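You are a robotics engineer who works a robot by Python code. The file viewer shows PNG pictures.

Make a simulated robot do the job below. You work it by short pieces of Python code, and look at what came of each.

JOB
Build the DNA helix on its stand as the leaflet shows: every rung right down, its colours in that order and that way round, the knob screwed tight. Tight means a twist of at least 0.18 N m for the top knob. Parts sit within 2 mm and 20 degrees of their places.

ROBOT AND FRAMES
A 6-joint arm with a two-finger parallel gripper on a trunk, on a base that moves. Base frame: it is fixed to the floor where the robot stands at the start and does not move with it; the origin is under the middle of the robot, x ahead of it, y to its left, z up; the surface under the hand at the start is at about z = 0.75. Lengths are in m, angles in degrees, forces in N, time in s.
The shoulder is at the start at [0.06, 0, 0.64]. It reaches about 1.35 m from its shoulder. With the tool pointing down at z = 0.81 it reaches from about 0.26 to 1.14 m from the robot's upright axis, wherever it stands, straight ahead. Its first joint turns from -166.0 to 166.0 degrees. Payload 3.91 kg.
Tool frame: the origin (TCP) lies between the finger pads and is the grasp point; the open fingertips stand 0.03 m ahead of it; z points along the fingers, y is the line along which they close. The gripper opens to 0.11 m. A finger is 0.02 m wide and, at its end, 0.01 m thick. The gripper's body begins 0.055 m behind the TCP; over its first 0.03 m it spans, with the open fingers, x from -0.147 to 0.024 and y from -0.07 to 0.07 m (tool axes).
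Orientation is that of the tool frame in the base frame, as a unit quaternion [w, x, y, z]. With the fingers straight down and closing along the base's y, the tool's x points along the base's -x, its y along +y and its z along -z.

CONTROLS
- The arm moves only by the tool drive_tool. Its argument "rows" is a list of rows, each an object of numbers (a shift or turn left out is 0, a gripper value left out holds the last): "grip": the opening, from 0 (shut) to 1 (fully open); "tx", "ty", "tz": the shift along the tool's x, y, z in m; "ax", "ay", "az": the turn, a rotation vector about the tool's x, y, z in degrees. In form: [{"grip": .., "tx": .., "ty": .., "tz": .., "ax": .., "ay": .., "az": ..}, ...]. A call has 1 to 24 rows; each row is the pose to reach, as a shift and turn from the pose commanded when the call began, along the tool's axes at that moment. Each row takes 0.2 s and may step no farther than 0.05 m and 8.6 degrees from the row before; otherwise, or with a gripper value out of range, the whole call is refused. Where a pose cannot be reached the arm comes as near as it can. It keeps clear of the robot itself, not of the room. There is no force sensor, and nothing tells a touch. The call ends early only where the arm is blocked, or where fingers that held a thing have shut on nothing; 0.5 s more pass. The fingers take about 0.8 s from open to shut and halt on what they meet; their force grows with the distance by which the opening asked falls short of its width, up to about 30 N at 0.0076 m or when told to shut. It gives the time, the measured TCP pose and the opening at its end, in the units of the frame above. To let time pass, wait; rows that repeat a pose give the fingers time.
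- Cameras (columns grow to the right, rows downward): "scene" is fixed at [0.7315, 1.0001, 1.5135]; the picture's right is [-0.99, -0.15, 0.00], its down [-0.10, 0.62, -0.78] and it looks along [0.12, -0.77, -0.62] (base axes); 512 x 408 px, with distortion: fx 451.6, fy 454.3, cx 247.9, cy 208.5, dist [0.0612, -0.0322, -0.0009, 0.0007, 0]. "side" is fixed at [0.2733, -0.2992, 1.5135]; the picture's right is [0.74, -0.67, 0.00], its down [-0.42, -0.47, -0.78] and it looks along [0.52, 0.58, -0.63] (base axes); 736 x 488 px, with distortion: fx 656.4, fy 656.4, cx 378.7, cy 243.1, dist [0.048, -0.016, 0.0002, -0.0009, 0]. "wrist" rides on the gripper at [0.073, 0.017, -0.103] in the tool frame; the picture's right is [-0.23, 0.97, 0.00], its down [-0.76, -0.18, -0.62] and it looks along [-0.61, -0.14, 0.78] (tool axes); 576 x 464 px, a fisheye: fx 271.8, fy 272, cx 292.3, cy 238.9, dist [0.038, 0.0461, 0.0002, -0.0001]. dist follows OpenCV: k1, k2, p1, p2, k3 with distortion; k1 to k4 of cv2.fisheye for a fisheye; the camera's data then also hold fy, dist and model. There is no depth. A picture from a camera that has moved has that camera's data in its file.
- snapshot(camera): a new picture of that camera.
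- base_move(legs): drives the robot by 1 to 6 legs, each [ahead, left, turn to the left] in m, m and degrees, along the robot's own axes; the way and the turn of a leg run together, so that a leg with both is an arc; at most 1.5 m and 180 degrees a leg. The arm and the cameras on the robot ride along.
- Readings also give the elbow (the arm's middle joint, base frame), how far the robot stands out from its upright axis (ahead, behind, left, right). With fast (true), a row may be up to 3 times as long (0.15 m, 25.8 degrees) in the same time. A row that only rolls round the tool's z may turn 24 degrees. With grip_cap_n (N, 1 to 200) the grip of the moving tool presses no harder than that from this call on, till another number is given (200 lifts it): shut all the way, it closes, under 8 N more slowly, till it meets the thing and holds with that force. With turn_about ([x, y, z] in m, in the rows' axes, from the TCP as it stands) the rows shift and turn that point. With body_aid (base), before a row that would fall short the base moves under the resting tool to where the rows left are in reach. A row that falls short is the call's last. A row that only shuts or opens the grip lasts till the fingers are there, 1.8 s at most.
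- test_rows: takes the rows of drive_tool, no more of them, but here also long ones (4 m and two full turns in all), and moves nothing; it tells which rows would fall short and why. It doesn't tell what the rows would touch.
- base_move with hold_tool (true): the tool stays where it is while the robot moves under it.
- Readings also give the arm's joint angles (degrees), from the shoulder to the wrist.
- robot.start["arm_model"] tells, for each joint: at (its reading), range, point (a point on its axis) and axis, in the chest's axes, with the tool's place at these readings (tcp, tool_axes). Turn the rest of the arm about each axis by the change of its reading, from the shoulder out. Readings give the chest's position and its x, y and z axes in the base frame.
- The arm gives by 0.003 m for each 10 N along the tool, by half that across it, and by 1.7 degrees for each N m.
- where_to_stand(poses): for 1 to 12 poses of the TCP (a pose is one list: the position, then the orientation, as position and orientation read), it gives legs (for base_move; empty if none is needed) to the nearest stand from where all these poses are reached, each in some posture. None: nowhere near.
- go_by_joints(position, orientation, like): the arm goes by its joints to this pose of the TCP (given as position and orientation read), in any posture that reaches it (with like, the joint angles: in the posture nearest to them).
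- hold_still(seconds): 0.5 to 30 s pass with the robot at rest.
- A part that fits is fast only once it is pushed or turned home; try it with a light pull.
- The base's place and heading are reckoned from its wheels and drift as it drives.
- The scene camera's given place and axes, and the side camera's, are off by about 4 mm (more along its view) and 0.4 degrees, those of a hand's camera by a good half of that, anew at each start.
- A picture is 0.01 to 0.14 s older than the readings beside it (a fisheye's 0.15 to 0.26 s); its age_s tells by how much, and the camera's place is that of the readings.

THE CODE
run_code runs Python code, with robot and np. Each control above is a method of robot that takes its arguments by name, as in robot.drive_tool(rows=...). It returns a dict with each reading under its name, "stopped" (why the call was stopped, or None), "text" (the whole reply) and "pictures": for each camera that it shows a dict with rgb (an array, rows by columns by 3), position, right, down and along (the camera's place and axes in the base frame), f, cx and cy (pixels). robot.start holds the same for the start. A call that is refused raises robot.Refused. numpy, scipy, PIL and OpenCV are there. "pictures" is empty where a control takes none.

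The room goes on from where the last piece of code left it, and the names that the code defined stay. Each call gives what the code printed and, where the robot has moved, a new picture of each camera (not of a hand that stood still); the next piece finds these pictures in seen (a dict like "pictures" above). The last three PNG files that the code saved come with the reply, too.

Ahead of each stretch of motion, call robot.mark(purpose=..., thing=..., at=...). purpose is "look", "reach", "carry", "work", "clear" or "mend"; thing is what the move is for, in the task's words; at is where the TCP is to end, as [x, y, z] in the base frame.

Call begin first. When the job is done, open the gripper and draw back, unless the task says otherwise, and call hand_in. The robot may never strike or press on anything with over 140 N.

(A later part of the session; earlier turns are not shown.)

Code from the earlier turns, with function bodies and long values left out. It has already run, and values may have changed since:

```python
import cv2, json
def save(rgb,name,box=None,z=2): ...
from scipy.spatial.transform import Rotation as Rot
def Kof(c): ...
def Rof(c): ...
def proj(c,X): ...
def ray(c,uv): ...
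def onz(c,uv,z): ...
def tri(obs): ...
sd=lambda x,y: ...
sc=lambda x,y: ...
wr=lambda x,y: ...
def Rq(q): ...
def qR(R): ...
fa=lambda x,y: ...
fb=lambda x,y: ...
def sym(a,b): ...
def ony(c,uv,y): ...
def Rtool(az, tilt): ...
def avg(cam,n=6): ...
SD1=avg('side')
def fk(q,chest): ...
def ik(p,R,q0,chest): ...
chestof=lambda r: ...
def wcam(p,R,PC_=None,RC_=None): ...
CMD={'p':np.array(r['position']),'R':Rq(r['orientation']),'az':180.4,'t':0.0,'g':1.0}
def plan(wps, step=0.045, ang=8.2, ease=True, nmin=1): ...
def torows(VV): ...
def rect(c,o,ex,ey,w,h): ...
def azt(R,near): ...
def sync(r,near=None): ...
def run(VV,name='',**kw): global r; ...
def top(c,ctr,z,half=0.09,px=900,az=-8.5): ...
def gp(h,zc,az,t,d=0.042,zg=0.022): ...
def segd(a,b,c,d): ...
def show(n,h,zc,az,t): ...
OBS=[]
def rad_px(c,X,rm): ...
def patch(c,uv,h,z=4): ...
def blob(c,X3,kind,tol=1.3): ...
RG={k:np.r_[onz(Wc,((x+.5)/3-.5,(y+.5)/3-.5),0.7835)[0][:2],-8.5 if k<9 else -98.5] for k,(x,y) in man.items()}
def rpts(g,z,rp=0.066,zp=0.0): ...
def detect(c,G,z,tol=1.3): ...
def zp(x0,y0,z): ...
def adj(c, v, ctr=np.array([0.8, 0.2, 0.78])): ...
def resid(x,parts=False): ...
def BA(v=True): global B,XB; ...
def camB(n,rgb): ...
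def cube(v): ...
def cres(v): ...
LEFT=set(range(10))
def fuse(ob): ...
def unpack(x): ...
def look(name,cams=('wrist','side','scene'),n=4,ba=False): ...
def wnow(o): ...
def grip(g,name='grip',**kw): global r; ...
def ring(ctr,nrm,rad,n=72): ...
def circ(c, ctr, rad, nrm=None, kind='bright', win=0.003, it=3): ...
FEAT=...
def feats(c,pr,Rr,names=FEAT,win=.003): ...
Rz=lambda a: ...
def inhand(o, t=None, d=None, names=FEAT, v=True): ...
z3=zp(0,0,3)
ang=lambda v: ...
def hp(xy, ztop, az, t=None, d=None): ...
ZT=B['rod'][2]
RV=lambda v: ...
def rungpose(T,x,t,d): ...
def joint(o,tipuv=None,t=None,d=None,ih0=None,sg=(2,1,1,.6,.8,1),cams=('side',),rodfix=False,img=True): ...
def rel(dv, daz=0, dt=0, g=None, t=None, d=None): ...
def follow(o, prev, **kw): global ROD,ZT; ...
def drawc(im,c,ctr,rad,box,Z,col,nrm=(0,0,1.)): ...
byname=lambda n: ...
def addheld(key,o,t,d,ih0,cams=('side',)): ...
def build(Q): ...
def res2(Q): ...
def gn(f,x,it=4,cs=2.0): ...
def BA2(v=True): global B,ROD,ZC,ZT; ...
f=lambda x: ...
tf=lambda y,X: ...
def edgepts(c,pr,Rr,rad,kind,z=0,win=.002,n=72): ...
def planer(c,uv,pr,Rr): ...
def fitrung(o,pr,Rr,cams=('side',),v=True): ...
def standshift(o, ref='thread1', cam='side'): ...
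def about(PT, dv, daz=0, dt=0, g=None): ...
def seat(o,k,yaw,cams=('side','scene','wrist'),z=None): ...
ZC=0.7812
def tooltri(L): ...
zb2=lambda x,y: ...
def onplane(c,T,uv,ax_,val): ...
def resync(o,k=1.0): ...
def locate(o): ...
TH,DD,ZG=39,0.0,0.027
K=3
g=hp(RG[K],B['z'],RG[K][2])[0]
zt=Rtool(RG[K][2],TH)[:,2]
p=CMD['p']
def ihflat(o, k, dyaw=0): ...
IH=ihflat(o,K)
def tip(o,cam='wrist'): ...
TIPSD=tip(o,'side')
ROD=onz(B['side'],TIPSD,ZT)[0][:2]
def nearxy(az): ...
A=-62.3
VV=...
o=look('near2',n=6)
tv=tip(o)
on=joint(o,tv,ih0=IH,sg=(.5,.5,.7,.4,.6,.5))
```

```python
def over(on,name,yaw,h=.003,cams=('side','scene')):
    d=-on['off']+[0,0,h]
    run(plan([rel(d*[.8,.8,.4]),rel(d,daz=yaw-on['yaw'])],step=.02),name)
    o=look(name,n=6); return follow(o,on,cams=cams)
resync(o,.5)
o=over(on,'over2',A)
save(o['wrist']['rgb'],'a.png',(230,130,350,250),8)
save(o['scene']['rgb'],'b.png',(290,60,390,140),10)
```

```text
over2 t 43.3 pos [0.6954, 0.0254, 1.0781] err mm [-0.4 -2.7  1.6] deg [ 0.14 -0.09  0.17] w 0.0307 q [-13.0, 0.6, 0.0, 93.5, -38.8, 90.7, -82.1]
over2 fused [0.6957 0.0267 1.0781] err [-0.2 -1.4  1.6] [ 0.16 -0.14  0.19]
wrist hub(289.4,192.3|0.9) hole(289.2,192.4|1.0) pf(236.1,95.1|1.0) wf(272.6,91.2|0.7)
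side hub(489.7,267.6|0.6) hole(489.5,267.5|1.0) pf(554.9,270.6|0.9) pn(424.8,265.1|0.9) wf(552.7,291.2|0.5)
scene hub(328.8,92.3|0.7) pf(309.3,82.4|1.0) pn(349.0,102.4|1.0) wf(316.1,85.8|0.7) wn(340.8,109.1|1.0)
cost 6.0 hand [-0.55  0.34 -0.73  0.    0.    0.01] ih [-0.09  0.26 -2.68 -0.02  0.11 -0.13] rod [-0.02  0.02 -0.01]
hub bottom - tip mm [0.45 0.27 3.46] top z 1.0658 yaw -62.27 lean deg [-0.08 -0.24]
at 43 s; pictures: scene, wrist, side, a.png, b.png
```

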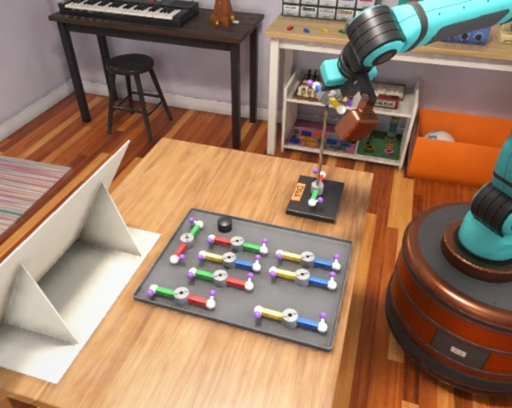

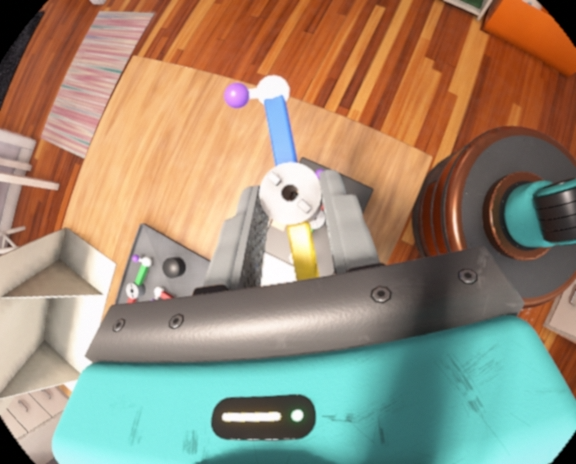

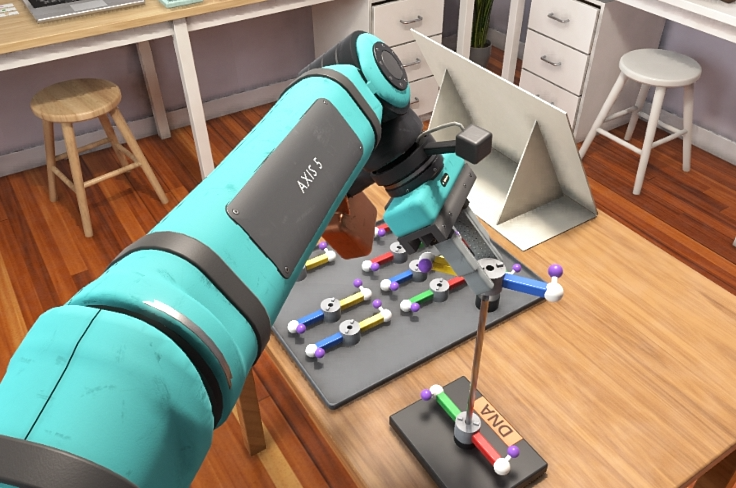

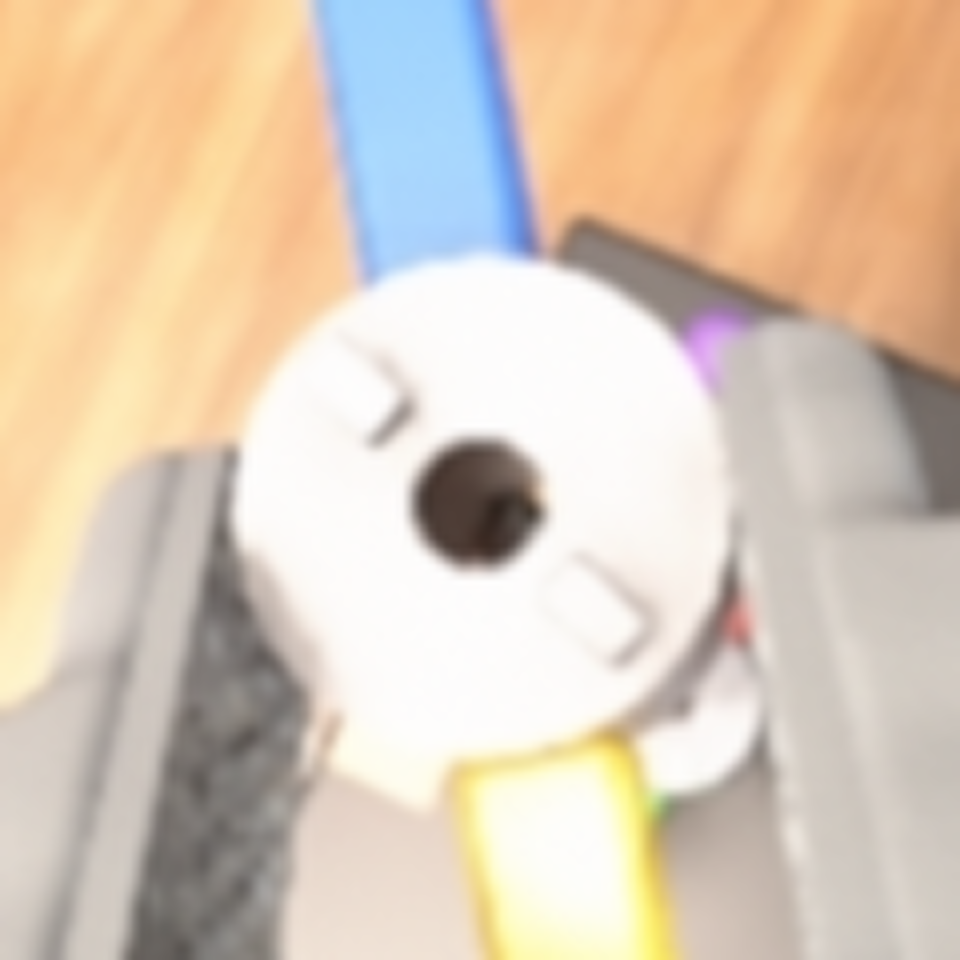

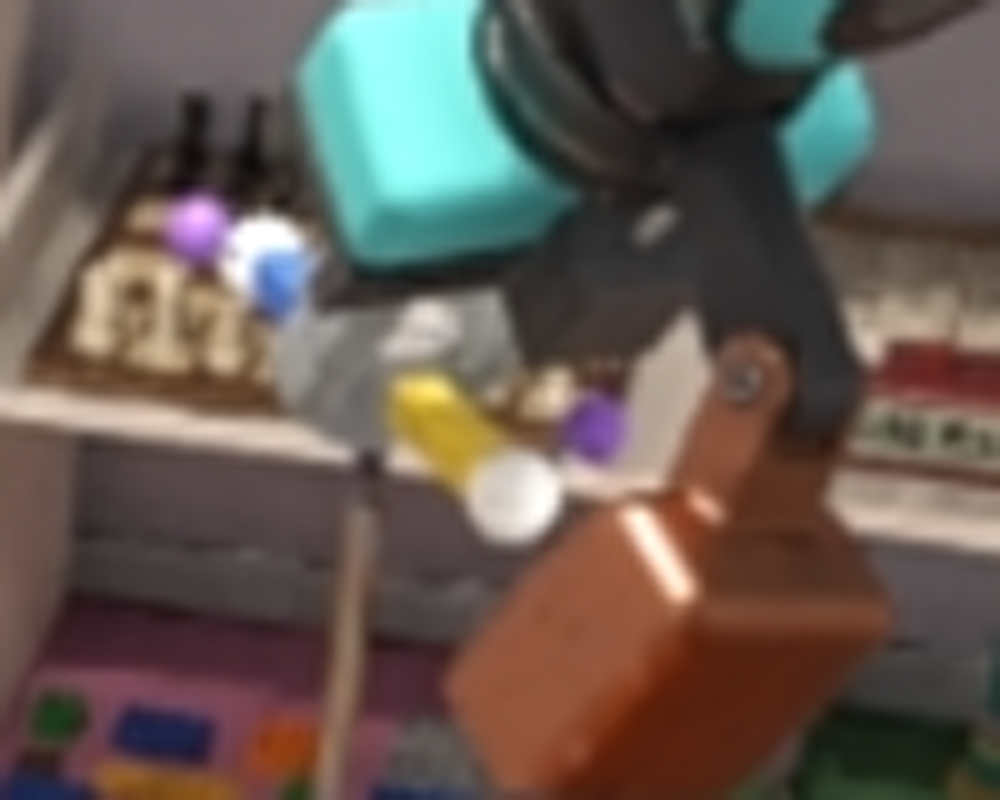

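```python
def tipinhole(o):
    c=wcam(*o['Tj'],B['PC'],B['RC']); c['rgb']=o['wrist']['rgb']
    f=circ(c,np.r_[o['top'][:2],o['tp'][2]],.003,[0,0,1],'bright',.0012)
    if f is None: print('no tip'); return np.zeros(2)
    e=(o['top']-f[0])[:2]; print('hub - tip (seen) mm',(e*1e3).round(2),'r %.1f q %.2f'%(f[1]*1e3,f[2])); return e
d=-o['off']; resync(o,.4)
run(plan([rel([d[0],d[1],-.003]),rel([d[0],d[1],d[2]-.025])],step=.004,ease=False),'thread2')
o=look('thread2',n=6); follow(o,on,cams=('side','scene'),sg=(.5,.3,1.5,.5,2,.5)); e=tipinhole(o); standshift(o,'pre2')
save(o['wrist']['rgb'],'a.png',(230,130,350,250),8)
```

```text
thread2 t 45.3 pos [0.6942, 0.0271, 1.0523] err mm [-1.2 -0.7  4.3] deg [-0.09 -0.36  0.24] w 0.0307 q [-13.1, 0.6, 0.0, 96.2, -39.0, 88.6, -80.3]
thread2 fused [0.6949 0.0271 1.0522] err [-0.4 -0.8  4.2] [-0.07 -0.4   0.23]
wrist hub(289.4,192.4|0.8) hole(289.4,193.0|0.8) pf(236.2,95.1|1.0) wf(272.5,91.2|0.7)
side hub(487.3,285.5|0.6) hole(487.1,285.6|0.8) pf(551.1,288.1|0.9) pn(424.0,283.4|0.8)
scene pf(308.4,92.1|1.0) pn(347.7,112.9|1.0) wf(315.0,95.0|0.7) wn(339.4,119.3|0.9)
cost 3.9 hand [ 0.1  -0.28  0.08 -0.   -0.    0.01] ih [-0.19  0.22 -2.7   0.01 -0.   -0.14] rod [-0.02  0.02 -0.01]
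hub bottom - tip mm [  0.51  -0.03 -21.52] top z 1.0408 yaw -62.16 lean deg [-0.4   0.06]
hub - tip (seen) mm [-0.08 -0.6 ] r 3.0 q 0.78
stand shift mm [-0.07  0.18] turn -0.21
at 45 s; pictures: scene, wrist, side, a.png
```

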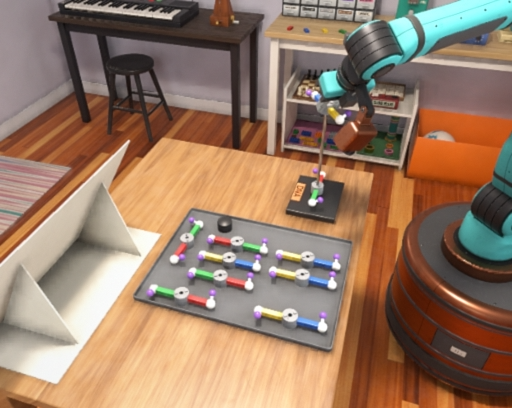

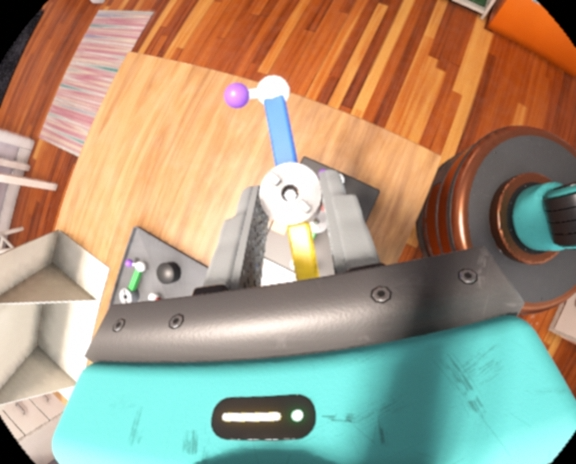

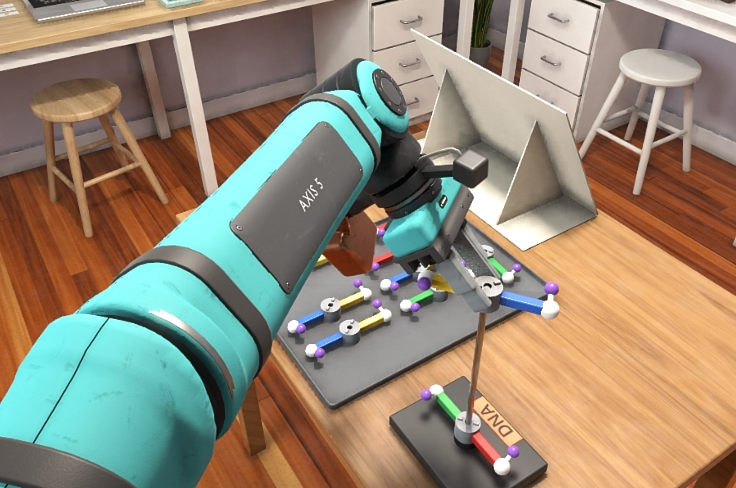

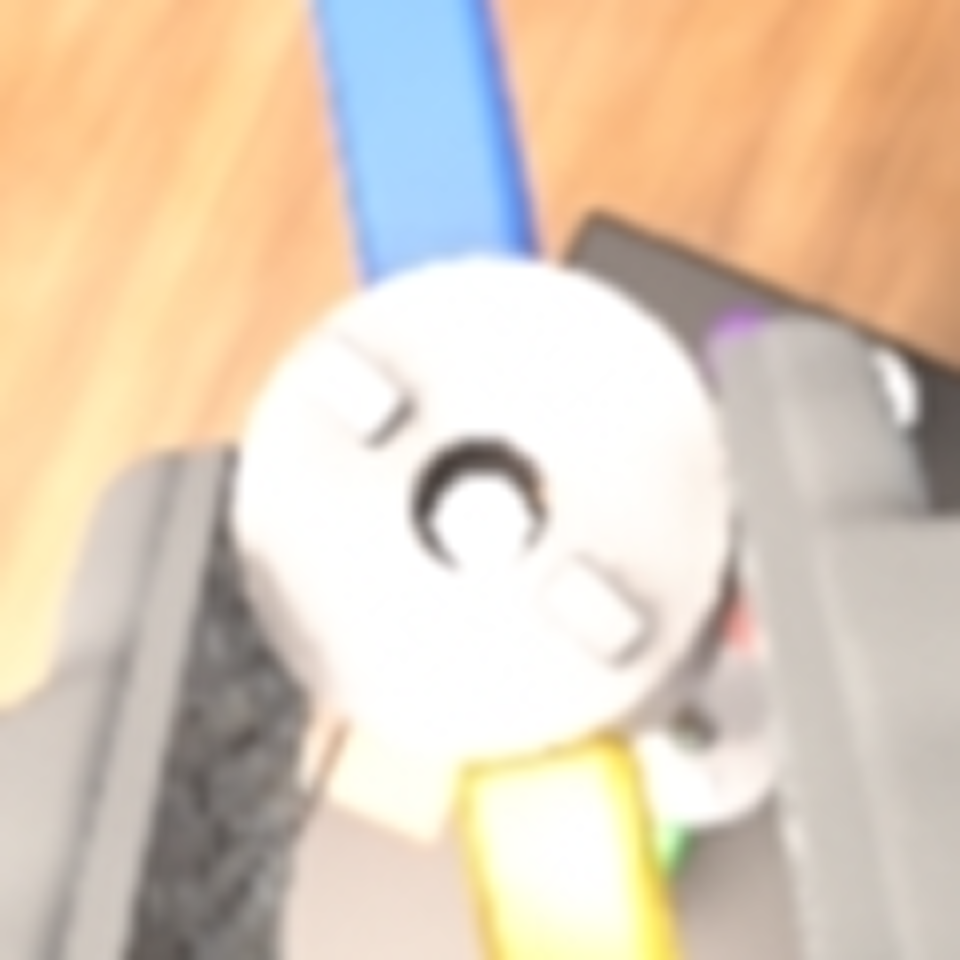

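```python
run(np.array([np.r_[w[0],w[1],w[2],0] for w in (rel([0,.0005,.001]),rel([0,.001,.0015]),rel([0,.0013,.0015]),rel([0,.0012,-.001]))]),'thread2b')
o=look('thread2b',n=6); follow(o,on,cams=('side','scene'),sg=(.5,.3,1.5,.5,2,.5)); e=tipinhole(o); standshift(o,'pre2')
save(o['wrist']['rgb'],'a.png',(230,130,350,250),8)
```

```text
thread2b t 46.6 pos [0.6951, 0.0278, 1.0494] err mm [-0.3 -1.2  2.4] deg [-0.13 -0.09  0.04] w 0.0307 q [-13.1, 0.7, 0.0, 96.3, -38.8, 88.5, -80.2]
thread2b fused [0.6958 0.0283 1.0499] err [ 0.5 -0.7  2.8] [-0.09 -0.11  0.11]
wrist hub(289.4,192.4|0.8) hole(289.7,192.5|1.0) pf(236.2,95.1|1.0) wf(272.6,91.2|0.7)
side hub(486.5,286.8|0.6) hole(486.4,287.0|0.8) pf(550.2,289.5|0.8) pn(423.3,284.5|0.9)
scene pf(308.0,93.5|1.0) pn(347.4,114.1|1.0) wf(314.6,96.3|0.7) wn(339.0,120.7|1.0)
cost 4.1 hand [-0.24 -0.35 -0.13  0.01  0.01  0.02] ih [-0.09  0.14 -2.88 -0.01 -0.03 -0.04] rod [-0.02  0.02 -0.01]
hub bottom - tip mm [  0.82   0.98 -24.29] top z 1.0380 yaw -62.17 lean deg [-0.11  0.11]
hub - tip (seen) mm [0.3  0.02] r 3.1 q 1.00
stand shift mm [-0.08  0.18] turn -0.22
at 47 s; pictures: scene, wrist, side, a.png
```

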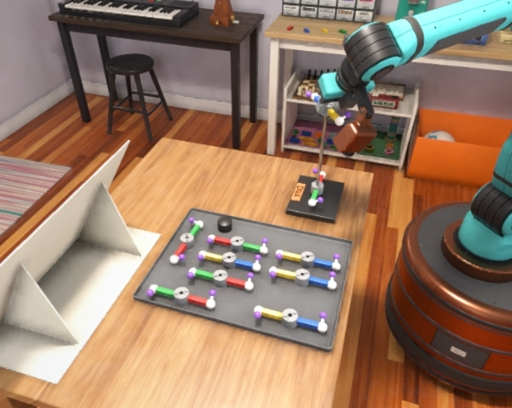

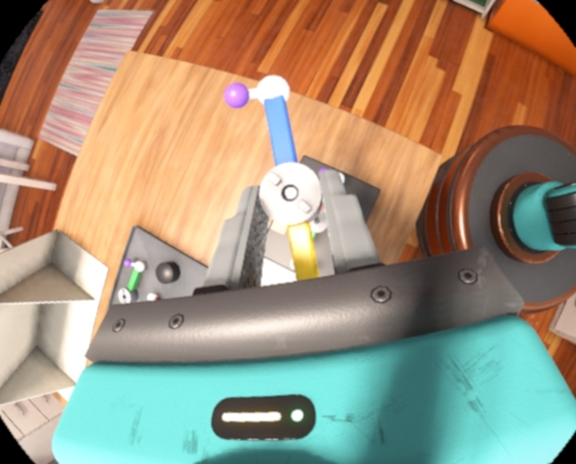

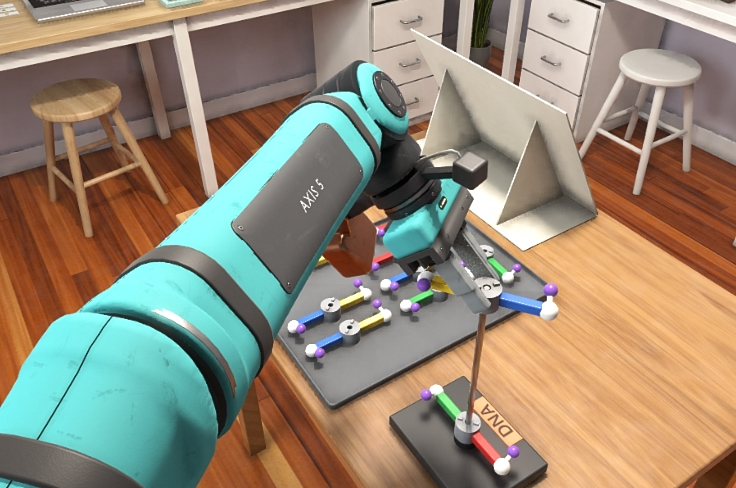

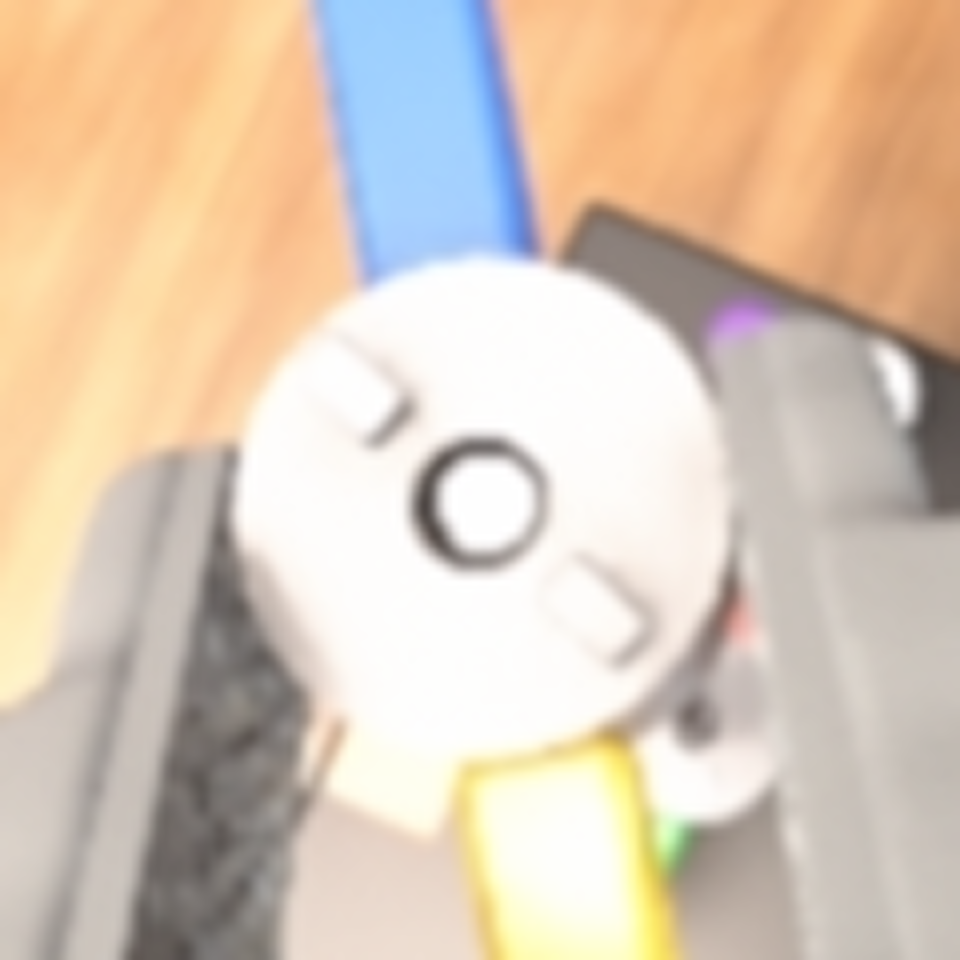

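```python
def status(o,on,cams=('side','scene')):
    follow(o,on,cams=cams,sg=(.5,.3,1.5,.5,2,.5))
    t_=tip(o,'side')
    if t_ is not None: print('tip moved px',(t_-TIPSD).round(2))
run(plan([rel([-.0004,-.0002,-.004]),rel([-.0005,-.0002,-.03])],step=.007),'slide2a')
o=look('slide2a'); status(o,on)
save(o['wrist']['rgb'],'a.png',(230,130,350,250),8)
```

```text
slide2a t 48.2 pos [0.6963, 0.0283, 1.0201] err mm [ 1.4 -0.5  3.1] deg [-0.07  0.01  0.02] w 0.0307 q [-13.1, 1.0, 0.0, 99.2, -38.9, 86.2, -78.3]
slide2a fused [0.6959 0.0286 1.0198] err [ 1.1 -0.2  2.7] [-0.07  0.01  0.1 ]
wrist hub(289.5,192.4|0.8) hole(289.3,192.0|0.5) pf(236.2,95.1|1.0) wf(272.6,91.2|0.7)
side hub(483.7,307.0|0.6) hole(483.7,307.0|0.7) pf(545.7,310.0|0.9) pn(422.5,304.7|0.6) wf(543.9,330.1|0.5)
scene pf(307.0,105.0|1.0) pn(345.4,125.9|1.0) wf(313.6,107.7|0.7) wn(337.3,132.4|1.0)
cost 3.9 hand [-0.13 -0.5  -0.01 -0.    0.    0.01] ih [-0.01  0.16 -2.76 -0.05  0.15 -0.05] rod [-0.02  0.02 -0.01]
hub bottom - tip mm [  0.96   1.15 -54.2 ] top z 1.0081 yaw -62.19 lean deg [ 0.13 -0.05]
tip side (array([0.7041, 0.0125, 1.0378]), np.float64(0.0030977360485863236), np.float64(1.0))
tip moved px [-0.04 -0.06]
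at 48 s; pictures: scene, wrist, side, a.png
```

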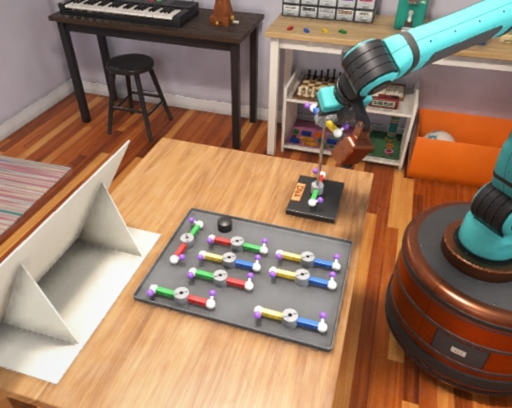

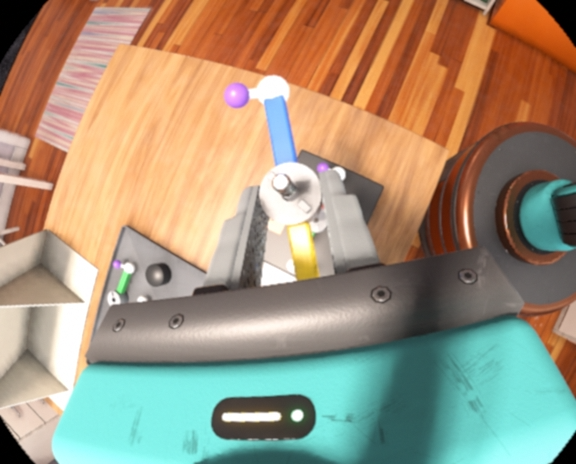

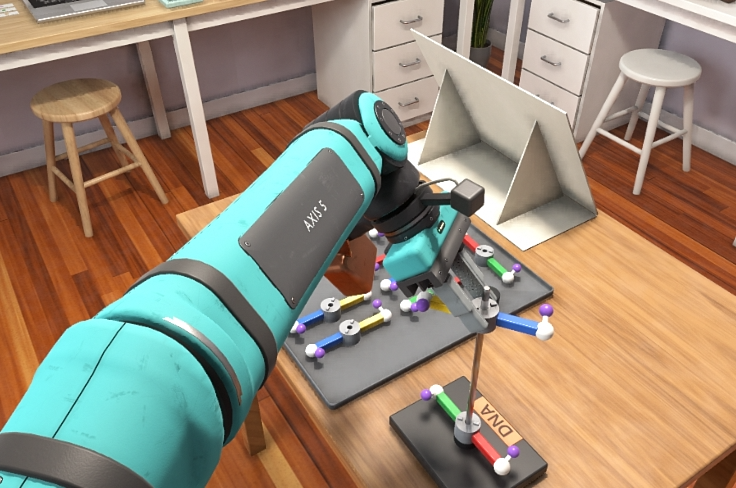

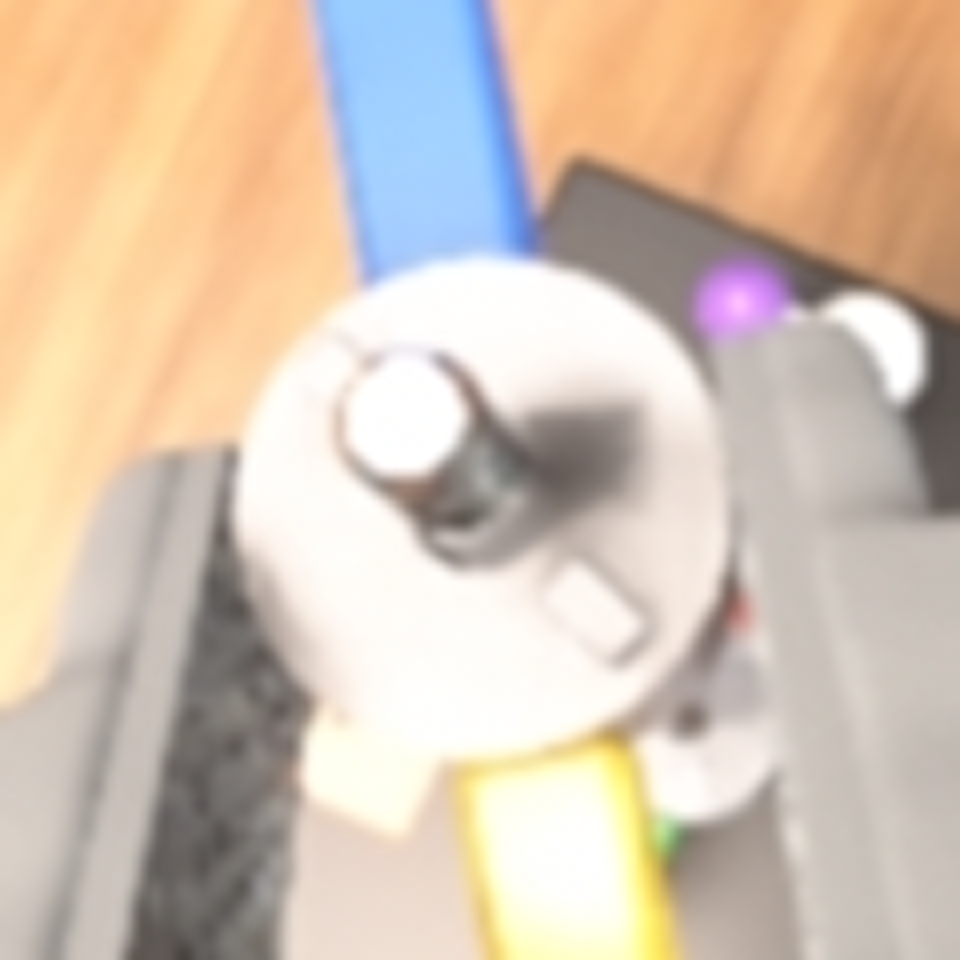

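```python
run(plan([rel([-.0003,-.0002,-.085])],step=.011),'slide2b')
o=look('slide2b'); status(o,on)
save(o['side']['rgb'],'b.png',(380,200,580,480),4)
```

```text
slide2b t 50.4 pos [0.6943, 0.0271, 0.9337] err mm [-0.3 -1.5  1.7] deg [-0.03 -0.14  0.08] w 0.0307 q [-13.1, 2.2, 0.0, 106.8, -39.7, 79.1, -72.6]
slide2b fused [0.6946 0.0277 0.9339] err [ 0.  -0.9  1.9] [ 0.03 -0.18  0.16]
wrist hub(289.4,192.4|0.7) hole(288.9,191.5|0.5) pf(236.3,95.0|0.9) wf(272.5,91.3|0.7)
side hub(476.0,360.5|0.6) hole(476.1,360.4|0.8) pf(533.7,363.3|1.0) pn(419.0,357.8|0.9) wf(532.3,381.4|0.5)
scene hole(323.0,147.1|0.7) pf(304.5,135.2|1.0) pn(340.9,157.9|1.0) wf(310.3,137.5|0.8) wn(333.3,163.6|0.9)
cost 10.9 hand [ 0.08 -0.23  0.26 -0.01 -0.01  0.01] ih [-0.02  0.21 -2.71  0.01  0.07 -0.08] rod [-0.02  0.02 -0.01]
hub bottom - tip mm [   0.07    0.57 -139.73] top z 0.9226 yaw -62.16 lean deg [-0.17 -0.1 ]
tip side (array([0.704 , 0.0124, 1.0378]), np.float64(0.003033907227993969), np.float64(1.0))
tip moved px [-0.03  0.  ]
at 50 s; pictures: scene, wrist, side, b.png
```

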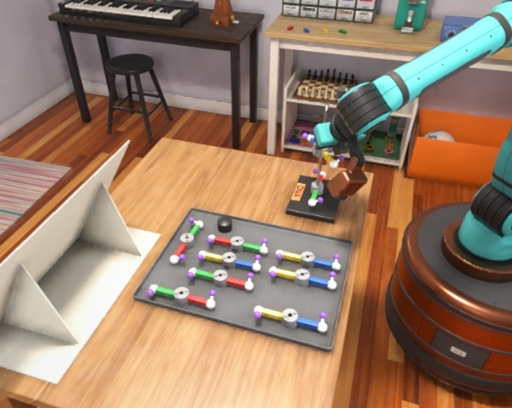

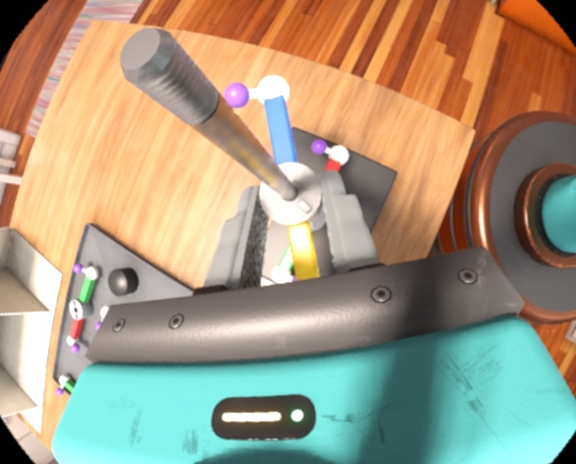

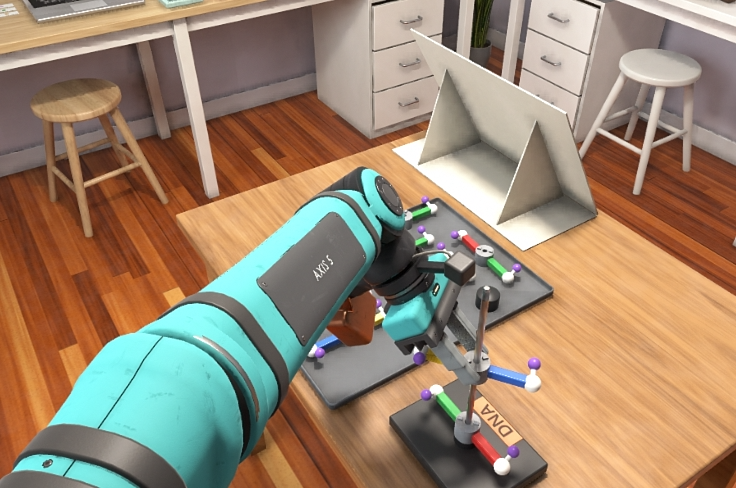

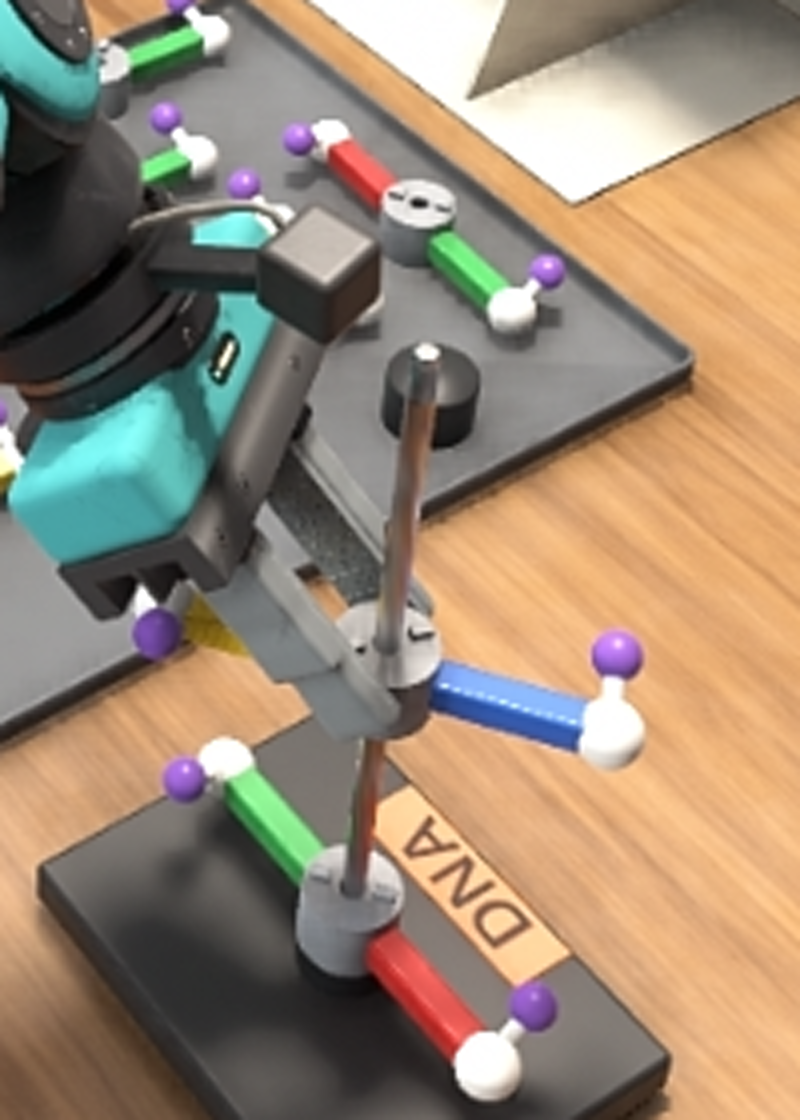

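```python
run(plan([rel([.0002,.0002,ZC+.048+.002-o['top'][2]],daz=-.2)],step=.011),'slide2c')
o=look('slide2c'); status(o,on)
assert o['top'][2]<ZC+.048+.008
robot.mark(purpose="clear",thing="rung 2 (blue-yellow)",at=list(CMD['p']-.08*CMD['R'][:,2]))
grip(0.44)
o=look('rel2'); x2=seat(o,2,A); standshift(o,'pre2')
save(o['side']['rgb'],'b.png',(380,280,580,488),5)
```

```text
slide2c t 52.7 pos [0.6957, 0.027, 0.8429] err mm [ 0.9 -1.8  2.2] deg [-0.16 -0.28 -0.03] w 0.0307 q [-13.2, 5.3, 0.0, 113.4, -41.3, 72.2, -65.7]
slide2c fused [0.696  0.0275 0.8429] err [ 1.2 -1.3  2.2] [-0.14 -0.24 -0.05]
wrist hub(289.4,192.5|0.8) hole(289.1,192.1|0.7) pf(236.2,95.0|0.8) wf(272.6,91.3|0.7)
side hub(469.2,408.9|0.6) hole(468.9,409.0|0.8) pf(522.8,412.0|1.0) pn(416.1,406.0|0.7) wf(521.4,429.5|0.7)
scene hub(318.2,176.2|0.5) hole(316.3,176.4|0.7) pf(302.1,164.7|1.0) pn(336.5,188.8|1.0) wn(328.8,194.0|1.0)
cost 16.1 hand [-1.04  0.22  0.   -0.    0.    0.01] ih [-0.15  0.17 -2.64  0.   -0.03 -0.07] rod [-0.02  0.02 -0.01]
hub bottom - tip mm [   0.26    0.77 -230.91] top z 0.8314 yaw -62.57 lean deg [-0.25  0.17]
tip side (array([0.704 , 0.0124, 1.0378]), np.float64(0.003023712290401557), np.float64(1.0))
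tip moved px [-0.02 -0.01]
grip 0.0489 None
rel2 fused [0.6939 0.028  0.8427] err [-0.9 -0.8  2.1] [-0.19 -0.2  -0.  ]
rung 2 {'side': ['pf', 'pn'], 'scene': ['pf', 'pn'], 'wrist': ['pf']} xy [703.7  12.6] top 829.2 +-0.4 less k*24: 781.2 yaw -62.6 rms 0.8
stand shift mm [-0.17 -0.39] turn -0.38
at 53 s; pictures: scene, wrist, side, b.png
```

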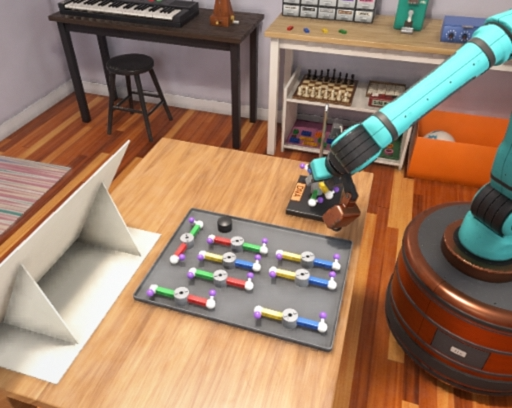

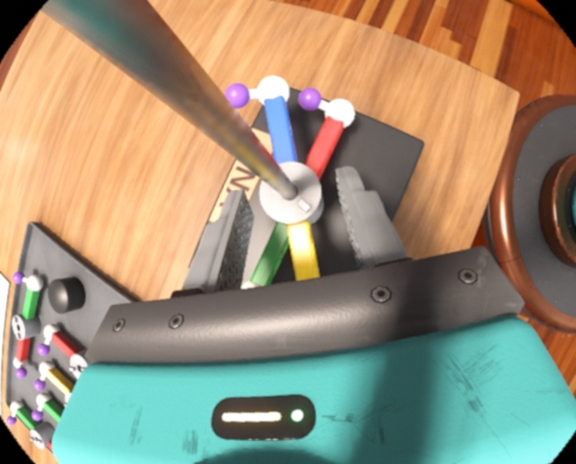

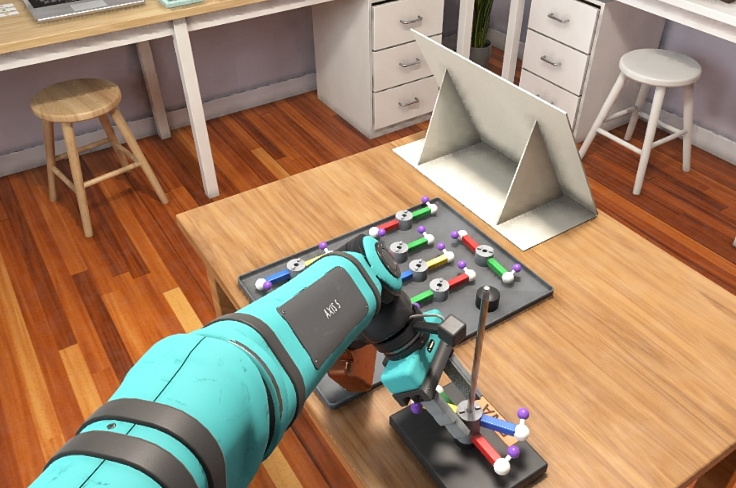

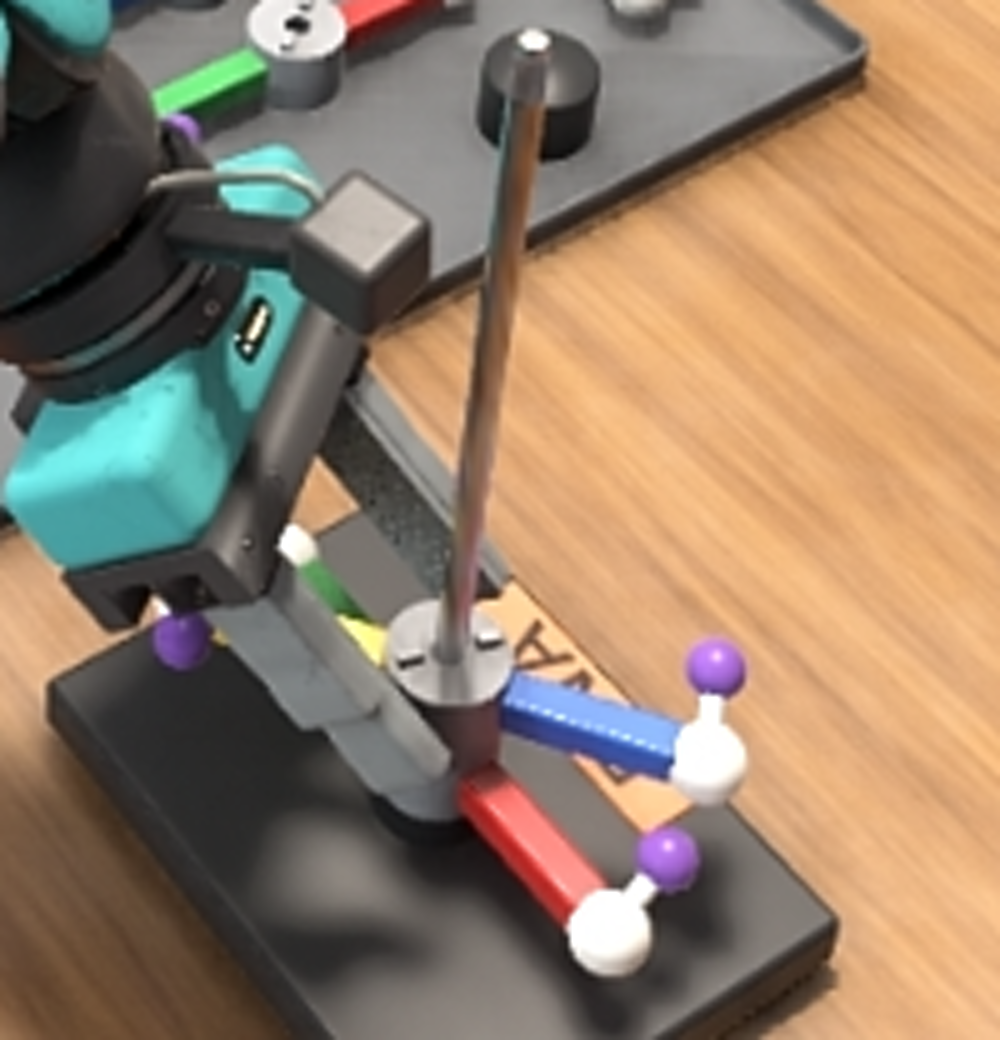

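```python
def reach(K,az,name,thing,via=(),back=.075):
    global o
    g=hp(RG[K],B['z'],az)[0]; zt=Rtool(az,TH)[:,2]; p=CMD['p']; ph=rel([0,0,0])
    W=[(p-back*CMD['R'][:,2],CMD['az'],CMD['t'])]+list(via)+[(g-.045*zt,az,TH,.44)]
    VV=plan(W); robot.mark(purpose="reach",thing=thing,at=list(g)); print(len(VV),'rows')
    run(VV,'pre'+name); o=look('pre'+name); locate(o); return g
def pick(K,az,name,dyaw=0):
    global o,IH
    g=hp(RG[K],B['z'],az)[0]
    CMD['p']=CMD['p']+.8*(o['Tj'][0]-CMD['p']); resync(o,.5)
    run(plan([(g,az,TH)],step=.02),'down'+name); grip(0); LEFT.discard(K)
    o=look('grip'+name); IH=ihflat(o,K,dyaw)
resync(o,.5); CMD['p']=CMD['p']+[0,-.001,.002]
TH,DD,ZG=24,0.0,0.026; K=8; AZ=RG[K][2]-12
g=reach(K,AZ,'3',"rung 3 (red-green)",via=[([0.76,0.25,0.93],-42,30),([0.90,0.41,0.89],-24,25)])
```

```text
15 rows
pre3 t 56.8 pos [0.9398, 0.4263, 0.8295] err mm [ 1.9  0.2 -0.6] deg [-0.01 -0.06 -0.21] w 0.0489 q [-20.7, 41.0, 0.0, 57.3, -22.4, 71.2, -112.0]
pre3 fused [0.94   0.4253 0.8293] err [ 2.1 -0.9 -0.9] [ 0.08 -0.04 -0.2 ]
locate 11 [-1.13  0.35  0.25 -0.07 -0.06  0.01] rms 0.69
at 57 s; pictures: scene, wrist, side
```

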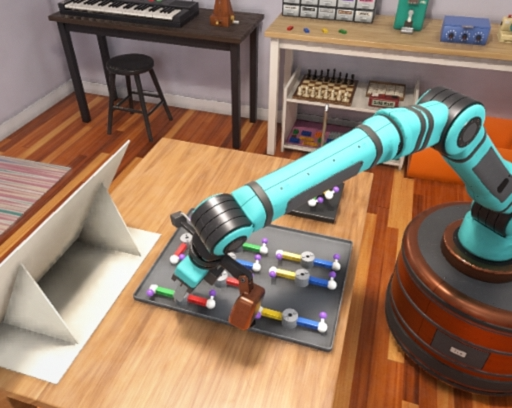

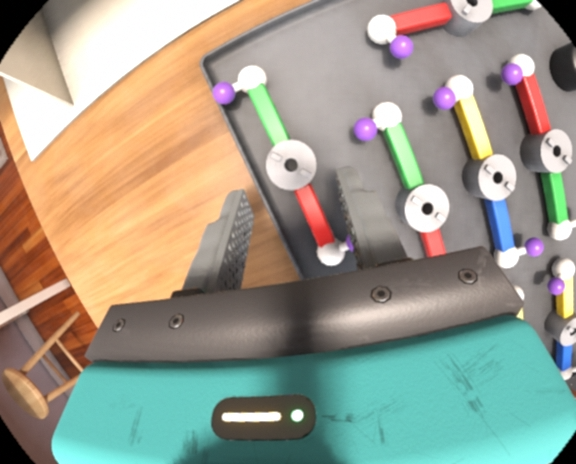

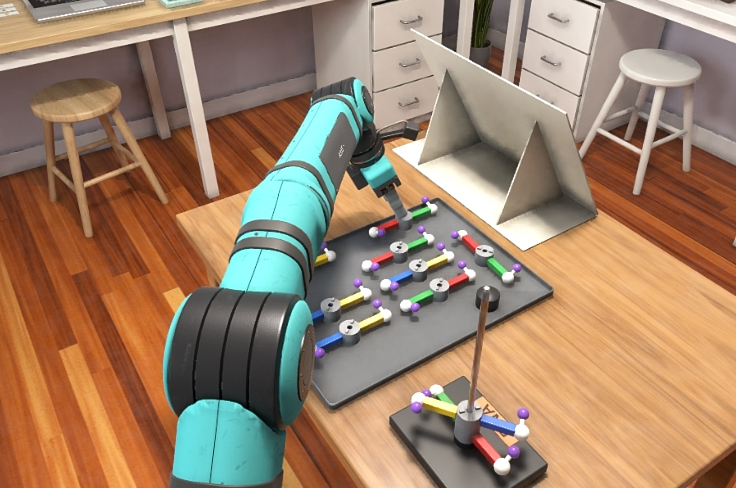

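```python
cw=wcam(*o['Tj'],B['PC'],B['RC']); cw['rgb']=o['wrist']['rgb']
print(tri([(cw,(203.5,61.5)),(B['side'],sd(865,113)),(B['scene'],sc(72,932))]))
print(tri([(B['way1'],z3(905,722)),(B['side'],sd(447,943)),(B['scene'],sc(1161,657))]))
ims=[top(c,RG[8],.762,.05,600,RG[8][2]) for c in (cw,camB('side',SD1['rgb']),camB('scene',OBS[0]['scene']['rgb']))]
for im in ims:
    im=im
    for mm in (20,25,30,35): cv2.line(im,(0,300-6*mm),(60,300-6*mm),(255,0,0),1); cv2.line(im,(540,300-6*mm),(600,300-6*mm),(255,0,0),1)
save(np.hstack(ims),'a.png',z=1)
seat(o,1,-98.6,('side',)); seat(o,2,-62.6,('side',)); standshift(o,'pre2'); print(tip(o,'side')-TIPSD)
```

```text
(array([1.066 , 0.4301, 0.7617]), [array([-0.55,  1.68]), array([ 0.55, -0.  ]), array([ 0.07, -0.17])])
(array([0.6076, 0.1734, 0.7613]), [array([0.48, 0.45]), array([-0.01, -0.28]), array([-0.31,  0.15])])
rung 1 {'side': ['pf']} xy [704.   12.4] top 807.4 +-2.3 less k*24: 783.4 yaw -99.6 rms 0.1
rung 2 {'side': ['pf', 'pn']} xy [703.9  12.5] top 829.4 +-0.7 less k*24: 781.4 yaw -62.7 rms 0.2
stand shift mm [ 0.03 -0.28] turn 0.09
tip side (array([0.704 , 0.0124, 1.0378]), np.float64(0.0030374022850117167), np.float64(1.0))
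[-0.0203 -0.0123]
at 57 s; pictures: a.png
```

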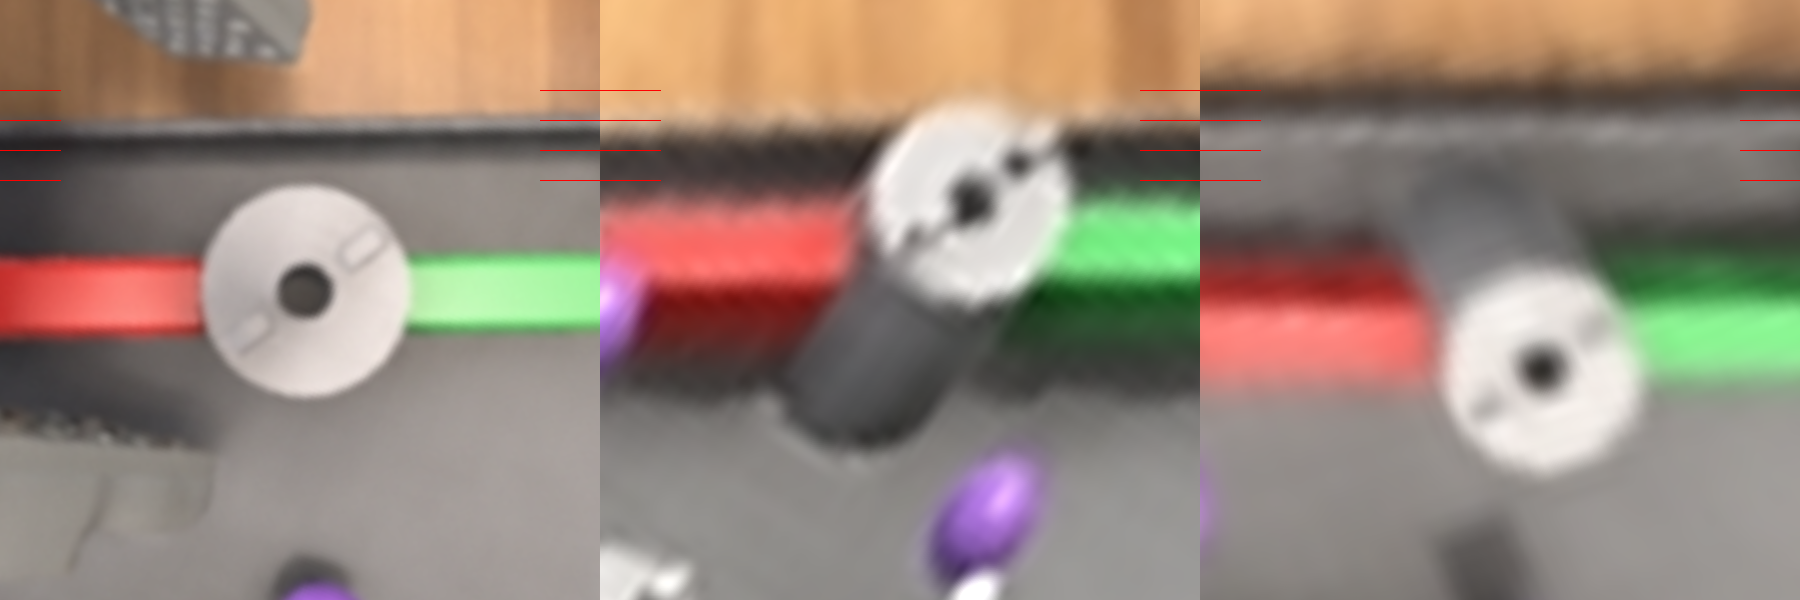

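```python
TH,DD,ZG=26,-0.004,0.0325
pick(K,AZ,'3',12)
save(o['wrist']['rgb'],'a.png',(180,40,420,290),4)
save(o['scene']['rgb'],'b.png',(130,250,280,350),8)
```

```text
down3 t 57.5 pos [0.9543, 0.4185, 0.7962] err mm [-1.1 -1.2  1.7] deg [0.01 0.07 0.32] w 0.0491 q [-20.1, 42.0, 0.0, 59.5, -24.6, 67.3, -111.0]
grip 0.0302 None
grip3 fused [0.9551 0.4182 0.795 ] err [-0.3 -1.4  0.6] [-0.    0.1   0.31]
locate 5 [ 0.11  1.49 -1.05  0.11 -0.01 -0.02] rms 0.90
hub(291.2,198.1|0.8) hole(291.2,197.8|1.0) pf(209.6,107.4|0.9) wf(245.1,91.1|0.7) ih [ 0.58  0.07  0.52 -0.08 -0.12 12.04] rms 0.9
at 58 s; pictures: scene, wrist, side, a.png, b.png
```

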